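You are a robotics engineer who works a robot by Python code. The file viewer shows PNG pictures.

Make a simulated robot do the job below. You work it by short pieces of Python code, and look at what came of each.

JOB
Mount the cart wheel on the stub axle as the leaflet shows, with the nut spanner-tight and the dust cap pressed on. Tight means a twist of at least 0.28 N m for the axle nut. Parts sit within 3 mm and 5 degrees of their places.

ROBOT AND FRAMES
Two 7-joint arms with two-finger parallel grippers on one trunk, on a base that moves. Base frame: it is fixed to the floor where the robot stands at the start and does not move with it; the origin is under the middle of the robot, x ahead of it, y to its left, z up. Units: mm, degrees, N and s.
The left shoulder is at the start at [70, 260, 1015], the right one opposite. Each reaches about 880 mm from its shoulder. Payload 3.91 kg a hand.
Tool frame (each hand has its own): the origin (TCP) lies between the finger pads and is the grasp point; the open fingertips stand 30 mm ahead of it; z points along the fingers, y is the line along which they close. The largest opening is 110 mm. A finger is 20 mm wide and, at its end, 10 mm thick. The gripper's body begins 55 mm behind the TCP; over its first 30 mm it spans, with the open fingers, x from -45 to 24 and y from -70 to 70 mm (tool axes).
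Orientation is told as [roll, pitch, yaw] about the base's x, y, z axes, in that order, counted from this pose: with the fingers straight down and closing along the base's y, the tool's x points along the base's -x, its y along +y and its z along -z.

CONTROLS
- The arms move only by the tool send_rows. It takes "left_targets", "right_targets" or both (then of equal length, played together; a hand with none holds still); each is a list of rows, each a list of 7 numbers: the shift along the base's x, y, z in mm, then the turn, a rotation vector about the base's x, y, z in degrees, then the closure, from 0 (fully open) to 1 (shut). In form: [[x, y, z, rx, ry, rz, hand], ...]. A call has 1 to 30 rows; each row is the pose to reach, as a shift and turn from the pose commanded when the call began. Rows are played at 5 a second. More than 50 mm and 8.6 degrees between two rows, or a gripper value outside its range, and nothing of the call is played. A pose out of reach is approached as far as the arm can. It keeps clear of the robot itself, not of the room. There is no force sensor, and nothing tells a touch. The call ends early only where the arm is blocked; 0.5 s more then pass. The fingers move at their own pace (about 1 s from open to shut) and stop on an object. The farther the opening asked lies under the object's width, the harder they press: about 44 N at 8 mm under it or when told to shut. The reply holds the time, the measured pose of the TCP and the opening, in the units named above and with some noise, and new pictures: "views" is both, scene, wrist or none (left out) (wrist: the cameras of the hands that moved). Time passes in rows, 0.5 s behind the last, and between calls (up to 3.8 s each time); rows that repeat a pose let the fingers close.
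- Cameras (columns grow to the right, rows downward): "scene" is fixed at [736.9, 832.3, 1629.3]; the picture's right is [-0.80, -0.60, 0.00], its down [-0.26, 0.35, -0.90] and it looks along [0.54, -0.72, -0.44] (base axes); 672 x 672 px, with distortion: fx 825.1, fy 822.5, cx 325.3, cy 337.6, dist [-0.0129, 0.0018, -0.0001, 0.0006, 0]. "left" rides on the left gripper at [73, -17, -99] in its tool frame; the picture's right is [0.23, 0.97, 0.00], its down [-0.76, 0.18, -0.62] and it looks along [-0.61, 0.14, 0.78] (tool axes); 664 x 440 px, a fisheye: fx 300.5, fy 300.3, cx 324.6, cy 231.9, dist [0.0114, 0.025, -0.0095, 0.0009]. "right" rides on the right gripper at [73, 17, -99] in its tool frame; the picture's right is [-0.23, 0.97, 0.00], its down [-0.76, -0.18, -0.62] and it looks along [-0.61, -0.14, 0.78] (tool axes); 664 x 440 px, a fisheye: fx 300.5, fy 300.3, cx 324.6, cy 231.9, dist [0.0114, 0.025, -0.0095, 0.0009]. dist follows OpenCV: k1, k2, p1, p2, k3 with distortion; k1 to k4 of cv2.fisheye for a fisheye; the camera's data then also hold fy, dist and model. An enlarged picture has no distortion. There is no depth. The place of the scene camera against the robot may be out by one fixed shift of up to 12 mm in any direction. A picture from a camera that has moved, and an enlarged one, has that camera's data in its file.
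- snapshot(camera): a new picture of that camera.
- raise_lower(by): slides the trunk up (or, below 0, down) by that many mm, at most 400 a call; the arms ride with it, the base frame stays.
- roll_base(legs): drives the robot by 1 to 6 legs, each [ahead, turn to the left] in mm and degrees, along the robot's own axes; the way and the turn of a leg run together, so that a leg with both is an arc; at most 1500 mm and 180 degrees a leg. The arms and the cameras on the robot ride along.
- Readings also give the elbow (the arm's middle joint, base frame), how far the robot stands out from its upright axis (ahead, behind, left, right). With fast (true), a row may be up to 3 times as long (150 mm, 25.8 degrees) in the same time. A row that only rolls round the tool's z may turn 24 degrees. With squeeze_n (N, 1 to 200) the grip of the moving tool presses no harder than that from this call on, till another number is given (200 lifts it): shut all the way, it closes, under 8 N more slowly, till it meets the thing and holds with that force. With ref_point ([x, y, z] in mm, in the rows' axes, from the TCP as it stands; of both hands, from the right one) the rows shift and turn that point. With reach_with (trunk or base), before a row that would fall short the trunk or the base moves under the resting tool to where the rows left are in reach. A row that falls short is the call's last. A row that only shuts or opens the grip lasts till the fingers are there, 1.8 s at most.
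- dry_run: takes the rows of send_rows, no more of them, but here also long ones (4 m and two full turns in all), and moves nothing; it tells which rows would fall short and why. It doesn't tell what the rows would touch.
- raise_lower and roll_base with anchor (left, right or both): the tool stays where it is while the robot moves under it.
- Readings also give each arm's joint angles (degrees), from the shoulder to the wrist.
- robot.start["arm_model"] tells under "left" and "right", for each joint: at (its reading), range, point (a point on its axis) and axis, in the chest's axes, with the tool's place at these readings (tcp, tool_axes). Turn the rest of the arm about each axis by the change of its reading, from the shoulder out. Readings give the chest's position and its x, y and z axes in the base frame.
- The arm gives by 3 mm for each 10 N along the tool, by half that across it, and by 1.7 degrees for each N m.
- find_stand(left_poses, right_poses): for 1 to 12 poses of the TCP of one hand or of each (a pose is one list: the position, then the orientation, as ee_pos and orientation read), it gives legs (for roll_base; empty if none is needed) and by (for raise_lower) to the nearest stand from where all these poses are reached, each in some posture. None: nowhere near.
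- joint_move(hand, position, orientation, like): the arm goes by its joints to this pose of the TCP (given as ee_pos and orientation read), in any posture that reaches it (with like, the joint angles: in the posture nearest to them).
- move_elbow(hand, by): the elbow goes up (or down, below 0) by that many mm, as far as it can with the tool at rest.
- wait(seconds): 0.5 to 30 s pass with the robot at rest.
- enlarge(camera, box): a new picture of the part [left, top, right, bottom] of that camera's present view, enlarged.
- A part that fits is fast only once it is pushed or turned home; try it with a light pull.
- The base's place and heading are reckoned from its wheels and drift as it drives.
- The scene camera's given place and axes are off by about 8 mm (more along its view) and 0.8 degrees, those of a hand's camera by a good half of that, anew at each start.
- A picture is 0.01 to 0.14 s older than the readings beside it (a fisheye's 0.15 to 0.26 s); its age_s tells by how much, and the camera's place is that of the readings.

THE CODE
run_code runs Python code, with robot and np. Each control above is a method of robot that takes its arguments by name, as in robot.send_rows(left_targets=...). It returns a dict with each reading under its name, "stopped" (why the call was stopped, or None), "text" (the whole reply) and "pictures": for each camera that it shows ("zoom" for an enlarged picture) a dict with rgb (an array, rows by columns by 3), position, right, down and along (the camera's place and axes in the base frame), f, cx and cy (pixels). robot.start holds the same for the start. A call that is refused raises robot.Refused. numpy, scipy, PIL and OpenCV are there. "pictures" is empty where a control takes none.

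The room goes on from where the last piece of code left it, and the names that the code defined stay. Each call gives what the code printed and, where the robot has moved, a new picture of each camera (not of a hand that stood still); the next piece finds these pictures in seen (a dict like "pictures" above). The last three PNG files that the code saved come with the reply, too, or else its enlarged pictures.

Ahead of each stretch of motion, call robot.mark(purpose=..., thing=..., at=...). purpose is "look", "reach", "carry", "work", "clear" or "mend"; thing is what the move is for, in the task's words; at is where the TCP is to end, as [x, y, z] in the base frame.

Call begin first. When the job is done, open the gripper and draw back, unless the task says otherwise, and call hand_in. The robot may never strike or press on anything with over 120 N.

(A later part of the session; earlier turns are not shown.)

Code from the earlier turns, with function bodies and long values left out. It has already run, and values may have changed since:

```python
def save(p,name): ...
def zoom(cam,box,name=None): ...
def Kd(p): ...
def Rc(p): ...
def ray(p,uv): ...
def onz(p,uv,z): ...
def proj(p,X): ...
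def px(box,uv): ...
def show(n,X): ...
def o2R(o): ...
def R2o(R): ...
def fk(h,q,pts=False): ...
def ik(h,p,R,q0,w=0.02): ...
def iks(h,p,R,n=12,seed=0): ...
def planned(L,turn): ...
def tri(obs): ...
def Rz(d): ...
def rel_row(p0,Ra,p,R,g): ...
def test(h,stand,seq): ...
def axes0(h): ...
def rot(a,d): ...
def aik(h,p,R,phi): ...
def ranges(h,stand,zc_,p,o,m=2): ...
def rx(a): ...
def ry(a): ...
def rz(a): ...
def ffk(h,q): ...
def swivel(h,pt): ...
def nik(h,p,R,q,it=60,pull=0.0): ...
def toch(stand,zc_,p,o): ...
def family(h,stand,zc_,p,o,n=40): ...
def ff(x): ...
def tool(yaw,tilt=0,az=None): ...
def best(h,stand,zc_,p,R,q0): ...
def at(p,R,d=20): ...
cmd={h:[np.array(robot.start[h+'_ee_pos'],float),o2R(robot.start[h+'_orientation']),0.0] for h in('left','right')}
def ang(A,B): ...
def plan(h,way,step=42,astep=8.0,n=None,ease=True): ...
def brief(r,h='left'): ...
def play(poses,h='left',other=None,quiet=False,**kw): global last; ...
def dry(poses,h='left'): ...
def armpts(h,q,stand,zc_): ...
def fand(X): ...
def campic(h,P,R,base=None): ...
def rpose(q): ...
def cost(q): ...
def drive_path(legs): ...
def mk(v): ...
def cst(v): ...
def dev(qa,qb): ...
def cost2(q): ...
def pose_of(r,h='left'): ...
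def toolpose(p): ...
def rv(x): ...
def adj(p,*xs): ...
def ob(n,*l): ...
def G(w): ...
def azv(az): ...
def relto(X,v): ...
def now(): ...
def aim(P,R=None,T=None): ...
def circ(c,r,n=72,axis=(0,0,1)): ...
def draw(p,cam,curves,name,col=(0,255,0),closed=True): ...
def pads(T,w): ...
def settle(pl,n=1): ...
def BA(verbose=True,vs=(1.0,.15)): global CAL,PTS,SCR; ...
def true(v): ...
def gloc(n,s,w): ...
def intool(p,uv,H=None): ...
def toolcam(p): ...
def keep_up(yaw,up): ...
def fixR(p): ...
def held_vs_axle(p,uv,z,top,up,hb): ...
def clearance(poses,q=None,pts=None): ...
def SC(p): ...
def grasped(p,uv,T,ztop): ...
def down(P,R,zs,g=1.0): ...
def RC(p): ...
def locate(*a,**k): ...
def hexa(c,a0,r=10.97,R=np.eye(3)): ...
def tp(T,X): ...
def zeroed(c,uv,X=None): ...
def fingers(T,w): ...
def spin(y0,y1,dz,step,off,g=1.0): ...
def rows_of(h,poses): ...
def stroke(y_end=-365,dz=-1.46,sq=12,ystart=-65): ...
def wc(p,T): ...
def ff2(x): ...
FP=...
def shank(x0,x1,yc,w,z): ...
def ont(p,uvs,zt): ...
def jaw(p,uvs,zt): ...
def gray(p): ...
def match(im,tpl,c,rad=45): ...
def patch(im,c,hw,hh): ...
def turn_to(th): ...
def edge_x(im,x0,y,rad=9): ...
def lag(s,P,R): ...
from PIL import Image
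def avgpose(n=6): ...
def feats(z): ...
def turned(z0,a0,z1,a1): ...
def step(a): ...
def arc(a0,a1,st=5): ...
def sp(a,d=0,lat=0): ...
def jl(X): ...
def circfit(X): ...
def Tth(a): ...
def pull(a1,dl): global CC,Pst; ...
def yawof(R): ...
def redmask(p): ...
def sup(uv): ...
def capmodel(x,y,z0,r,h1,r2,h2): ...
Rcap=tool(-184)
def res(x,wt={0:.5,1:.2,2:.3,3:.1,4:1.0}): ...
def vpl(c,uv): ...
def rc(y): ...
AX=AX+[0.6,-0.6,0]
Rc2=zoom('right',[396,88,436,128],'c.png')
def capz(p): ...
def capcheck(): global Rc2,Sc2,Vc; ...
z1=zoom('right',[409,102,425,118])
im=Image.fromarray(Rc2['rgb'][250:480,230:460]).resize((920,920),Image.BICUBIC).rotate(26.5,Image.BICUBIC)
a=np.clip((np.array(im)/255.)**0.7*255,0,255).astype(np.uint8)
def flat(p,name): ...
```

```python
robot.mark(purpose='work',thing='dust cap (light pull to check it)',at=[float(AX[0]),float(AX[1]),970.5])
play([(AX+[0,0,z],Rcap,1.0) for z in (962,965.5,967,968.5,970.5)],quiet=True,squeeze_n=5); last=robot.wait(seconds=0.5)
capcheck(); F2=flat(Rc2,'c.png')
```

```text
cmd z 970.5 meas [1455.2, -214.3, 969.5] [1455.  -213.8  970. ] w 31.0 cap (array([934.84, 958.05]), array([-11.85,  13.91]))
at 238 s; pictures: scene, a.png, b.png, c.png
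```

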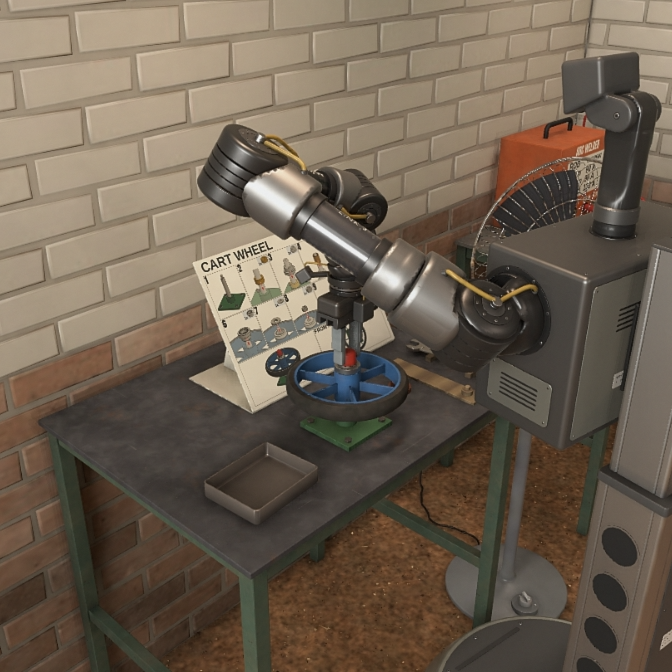

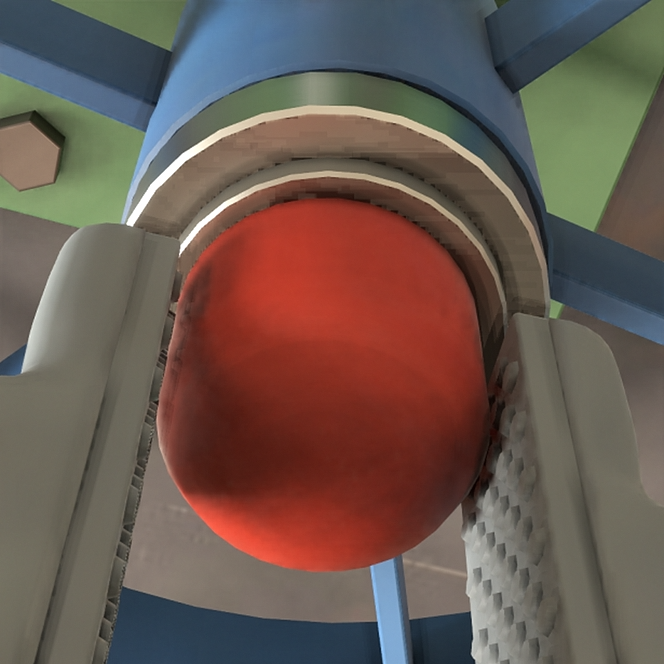

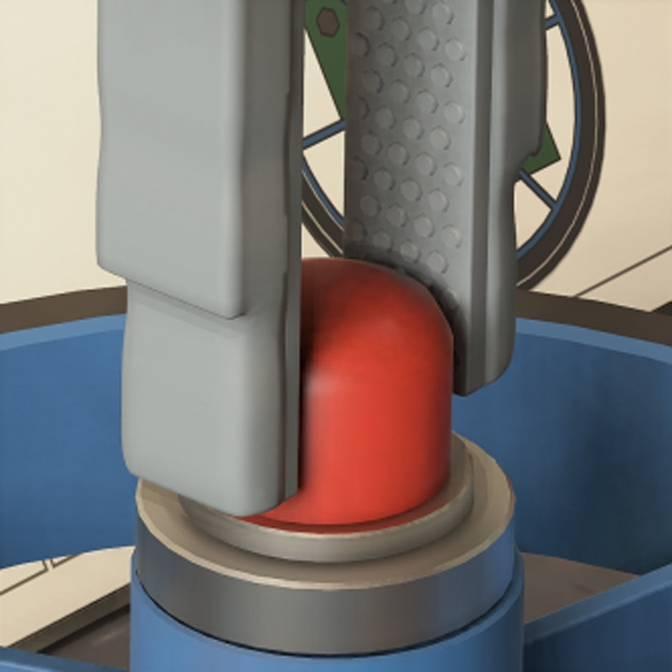

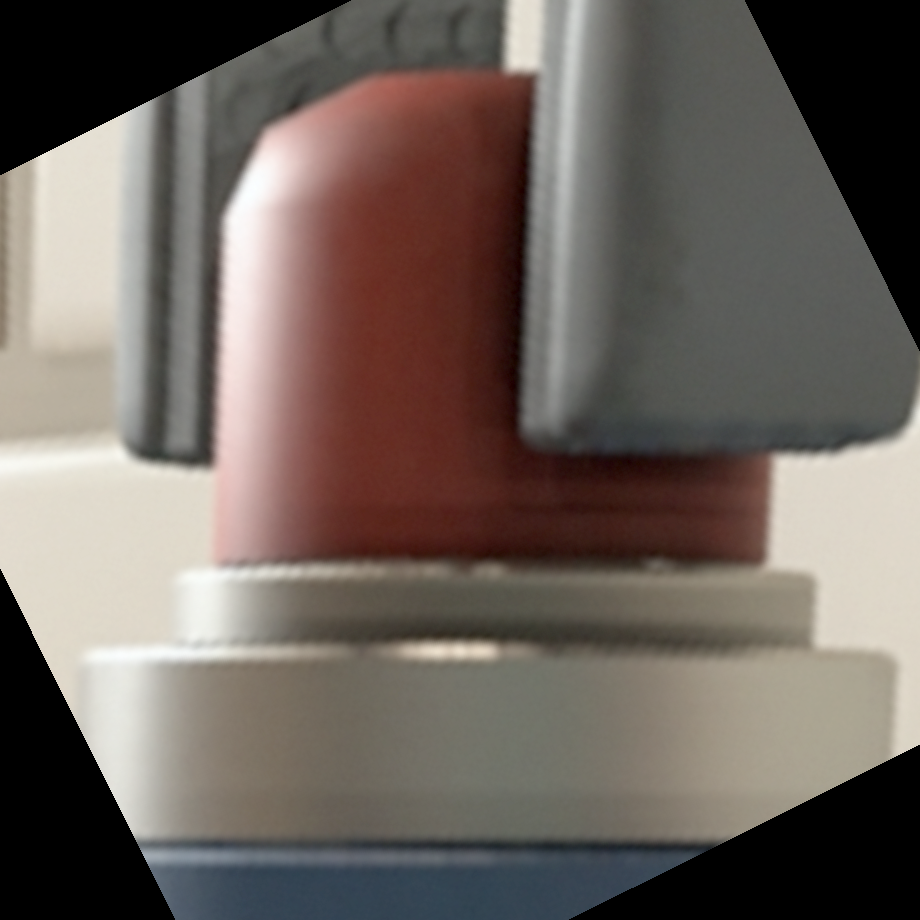

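```python
keep=cmd['left']; Pe=keep[0]
rel=[(Pe,Rcap,G(48))]; cmd['left']=list(rel[-1])
up=plan('left',[(Pe+[0,0,45],Rcap,G(75)),(Pe+[0,-25,135],Rcap,0.0)],step=38); cmd['left']=keep
t=dry(rel+up); print(clearance(up)[0],clearance(up,pts=FP)[0])
assert 'every row' in t
robot.mark(purpose='clear',thing='dust cap',at=[float(x) for x in up[-1][0].round(1)])
play(rel+up,squeeze_n=200); last=robot.wait(seconds=0.5); print(last['left_width'],last['right_width'])
zoom('scene',[275,330,425,460],'a.png'); Rc2=zoom('right',[396,88,436,128]); flat(Rc2,'b.png'); zoom('left',[200,20,600,280],'c.png')
```

```text
dry 6 rows: every row is in reach
[(227, 179), (244, 197), (260, 213), (275, 228), (281, 234)] [(369, 352), (377, 356), (380, 356), (379, 352), (379, 350)]
t 240.0 stopped None | pos [1455.3, -239.3, 1103.9] ori [0.0, 0.2, 176.1] w 110.2 
 q [143.7, 31.9, -111.5, 127.8, -68.5, 40.4, 18.2] elbow [1414.1, 8.1, 1398.0] chest [1021.4, -325.9, 1132.9]
 meas-cmd [-1.3   0.35 -1.6 ] [-0.01 -0.2   0.1 ]
110.2 109.7
at 240 s; pictures: scene, left, a.png, b.png, c.png
```

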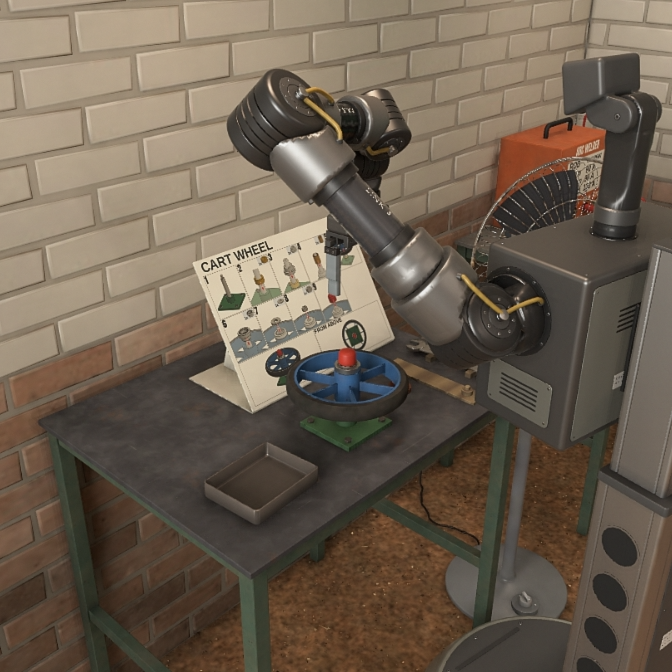

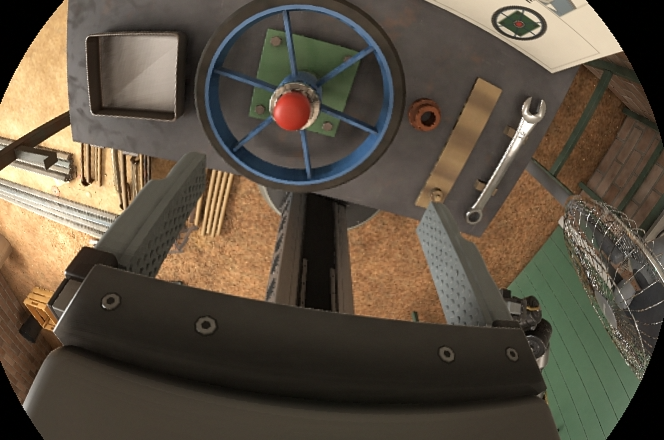

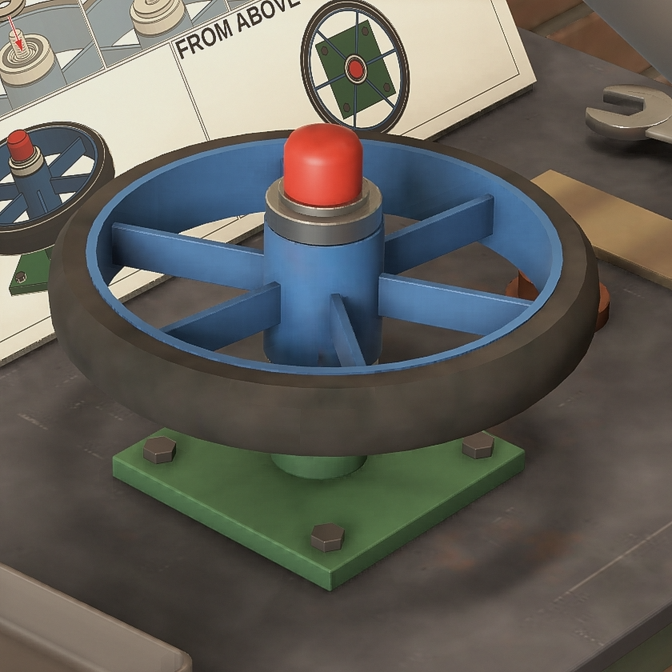

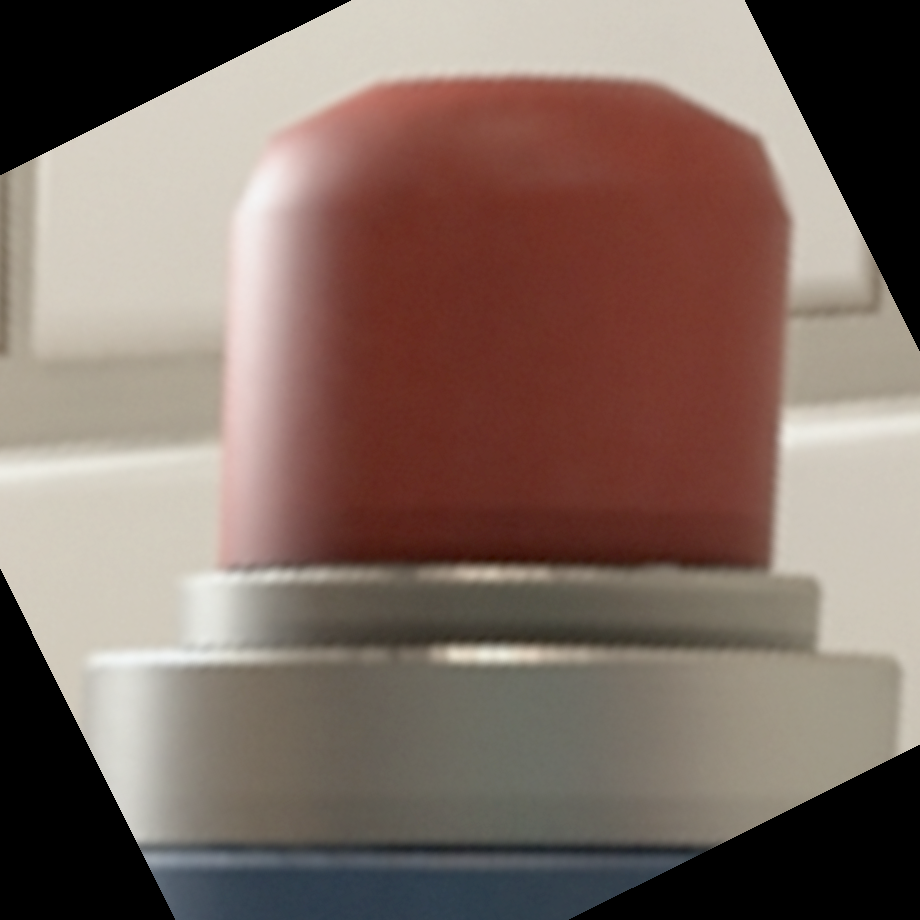

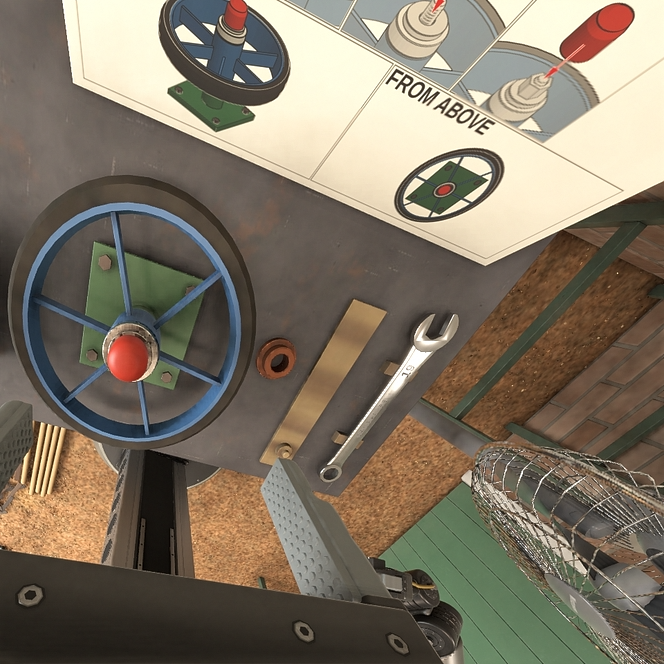

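```python
zoom('left',[400,60,570,230],'a.png'); zoom('scene',[190,215,400,425],'b.png')
```

```text
at 240 s; pictures: a.png, b.png
```

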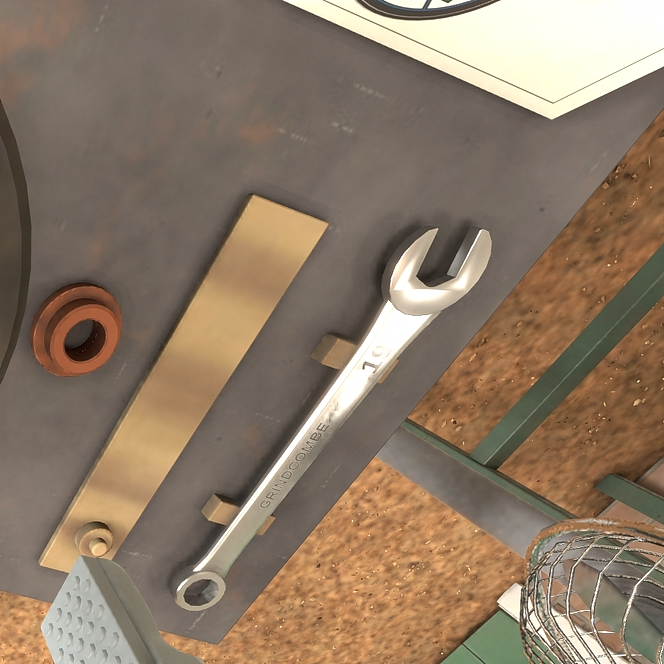

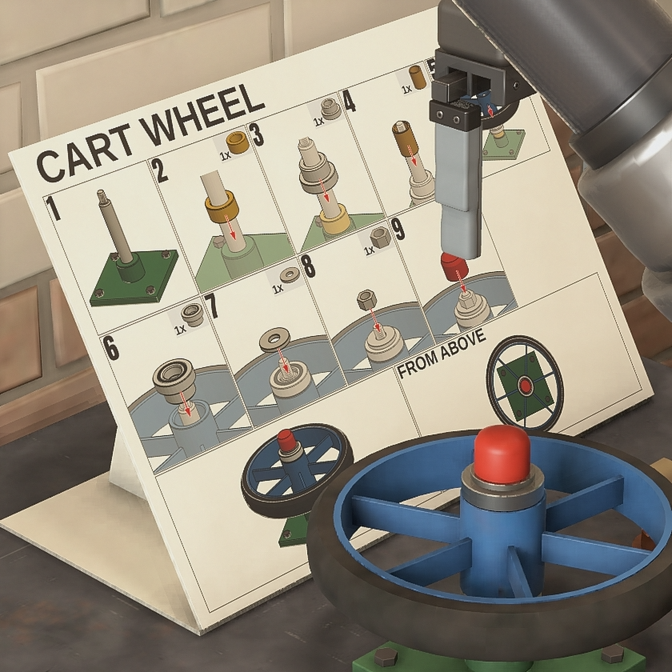

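Request:
hand_in()

```text
Handed in.
```

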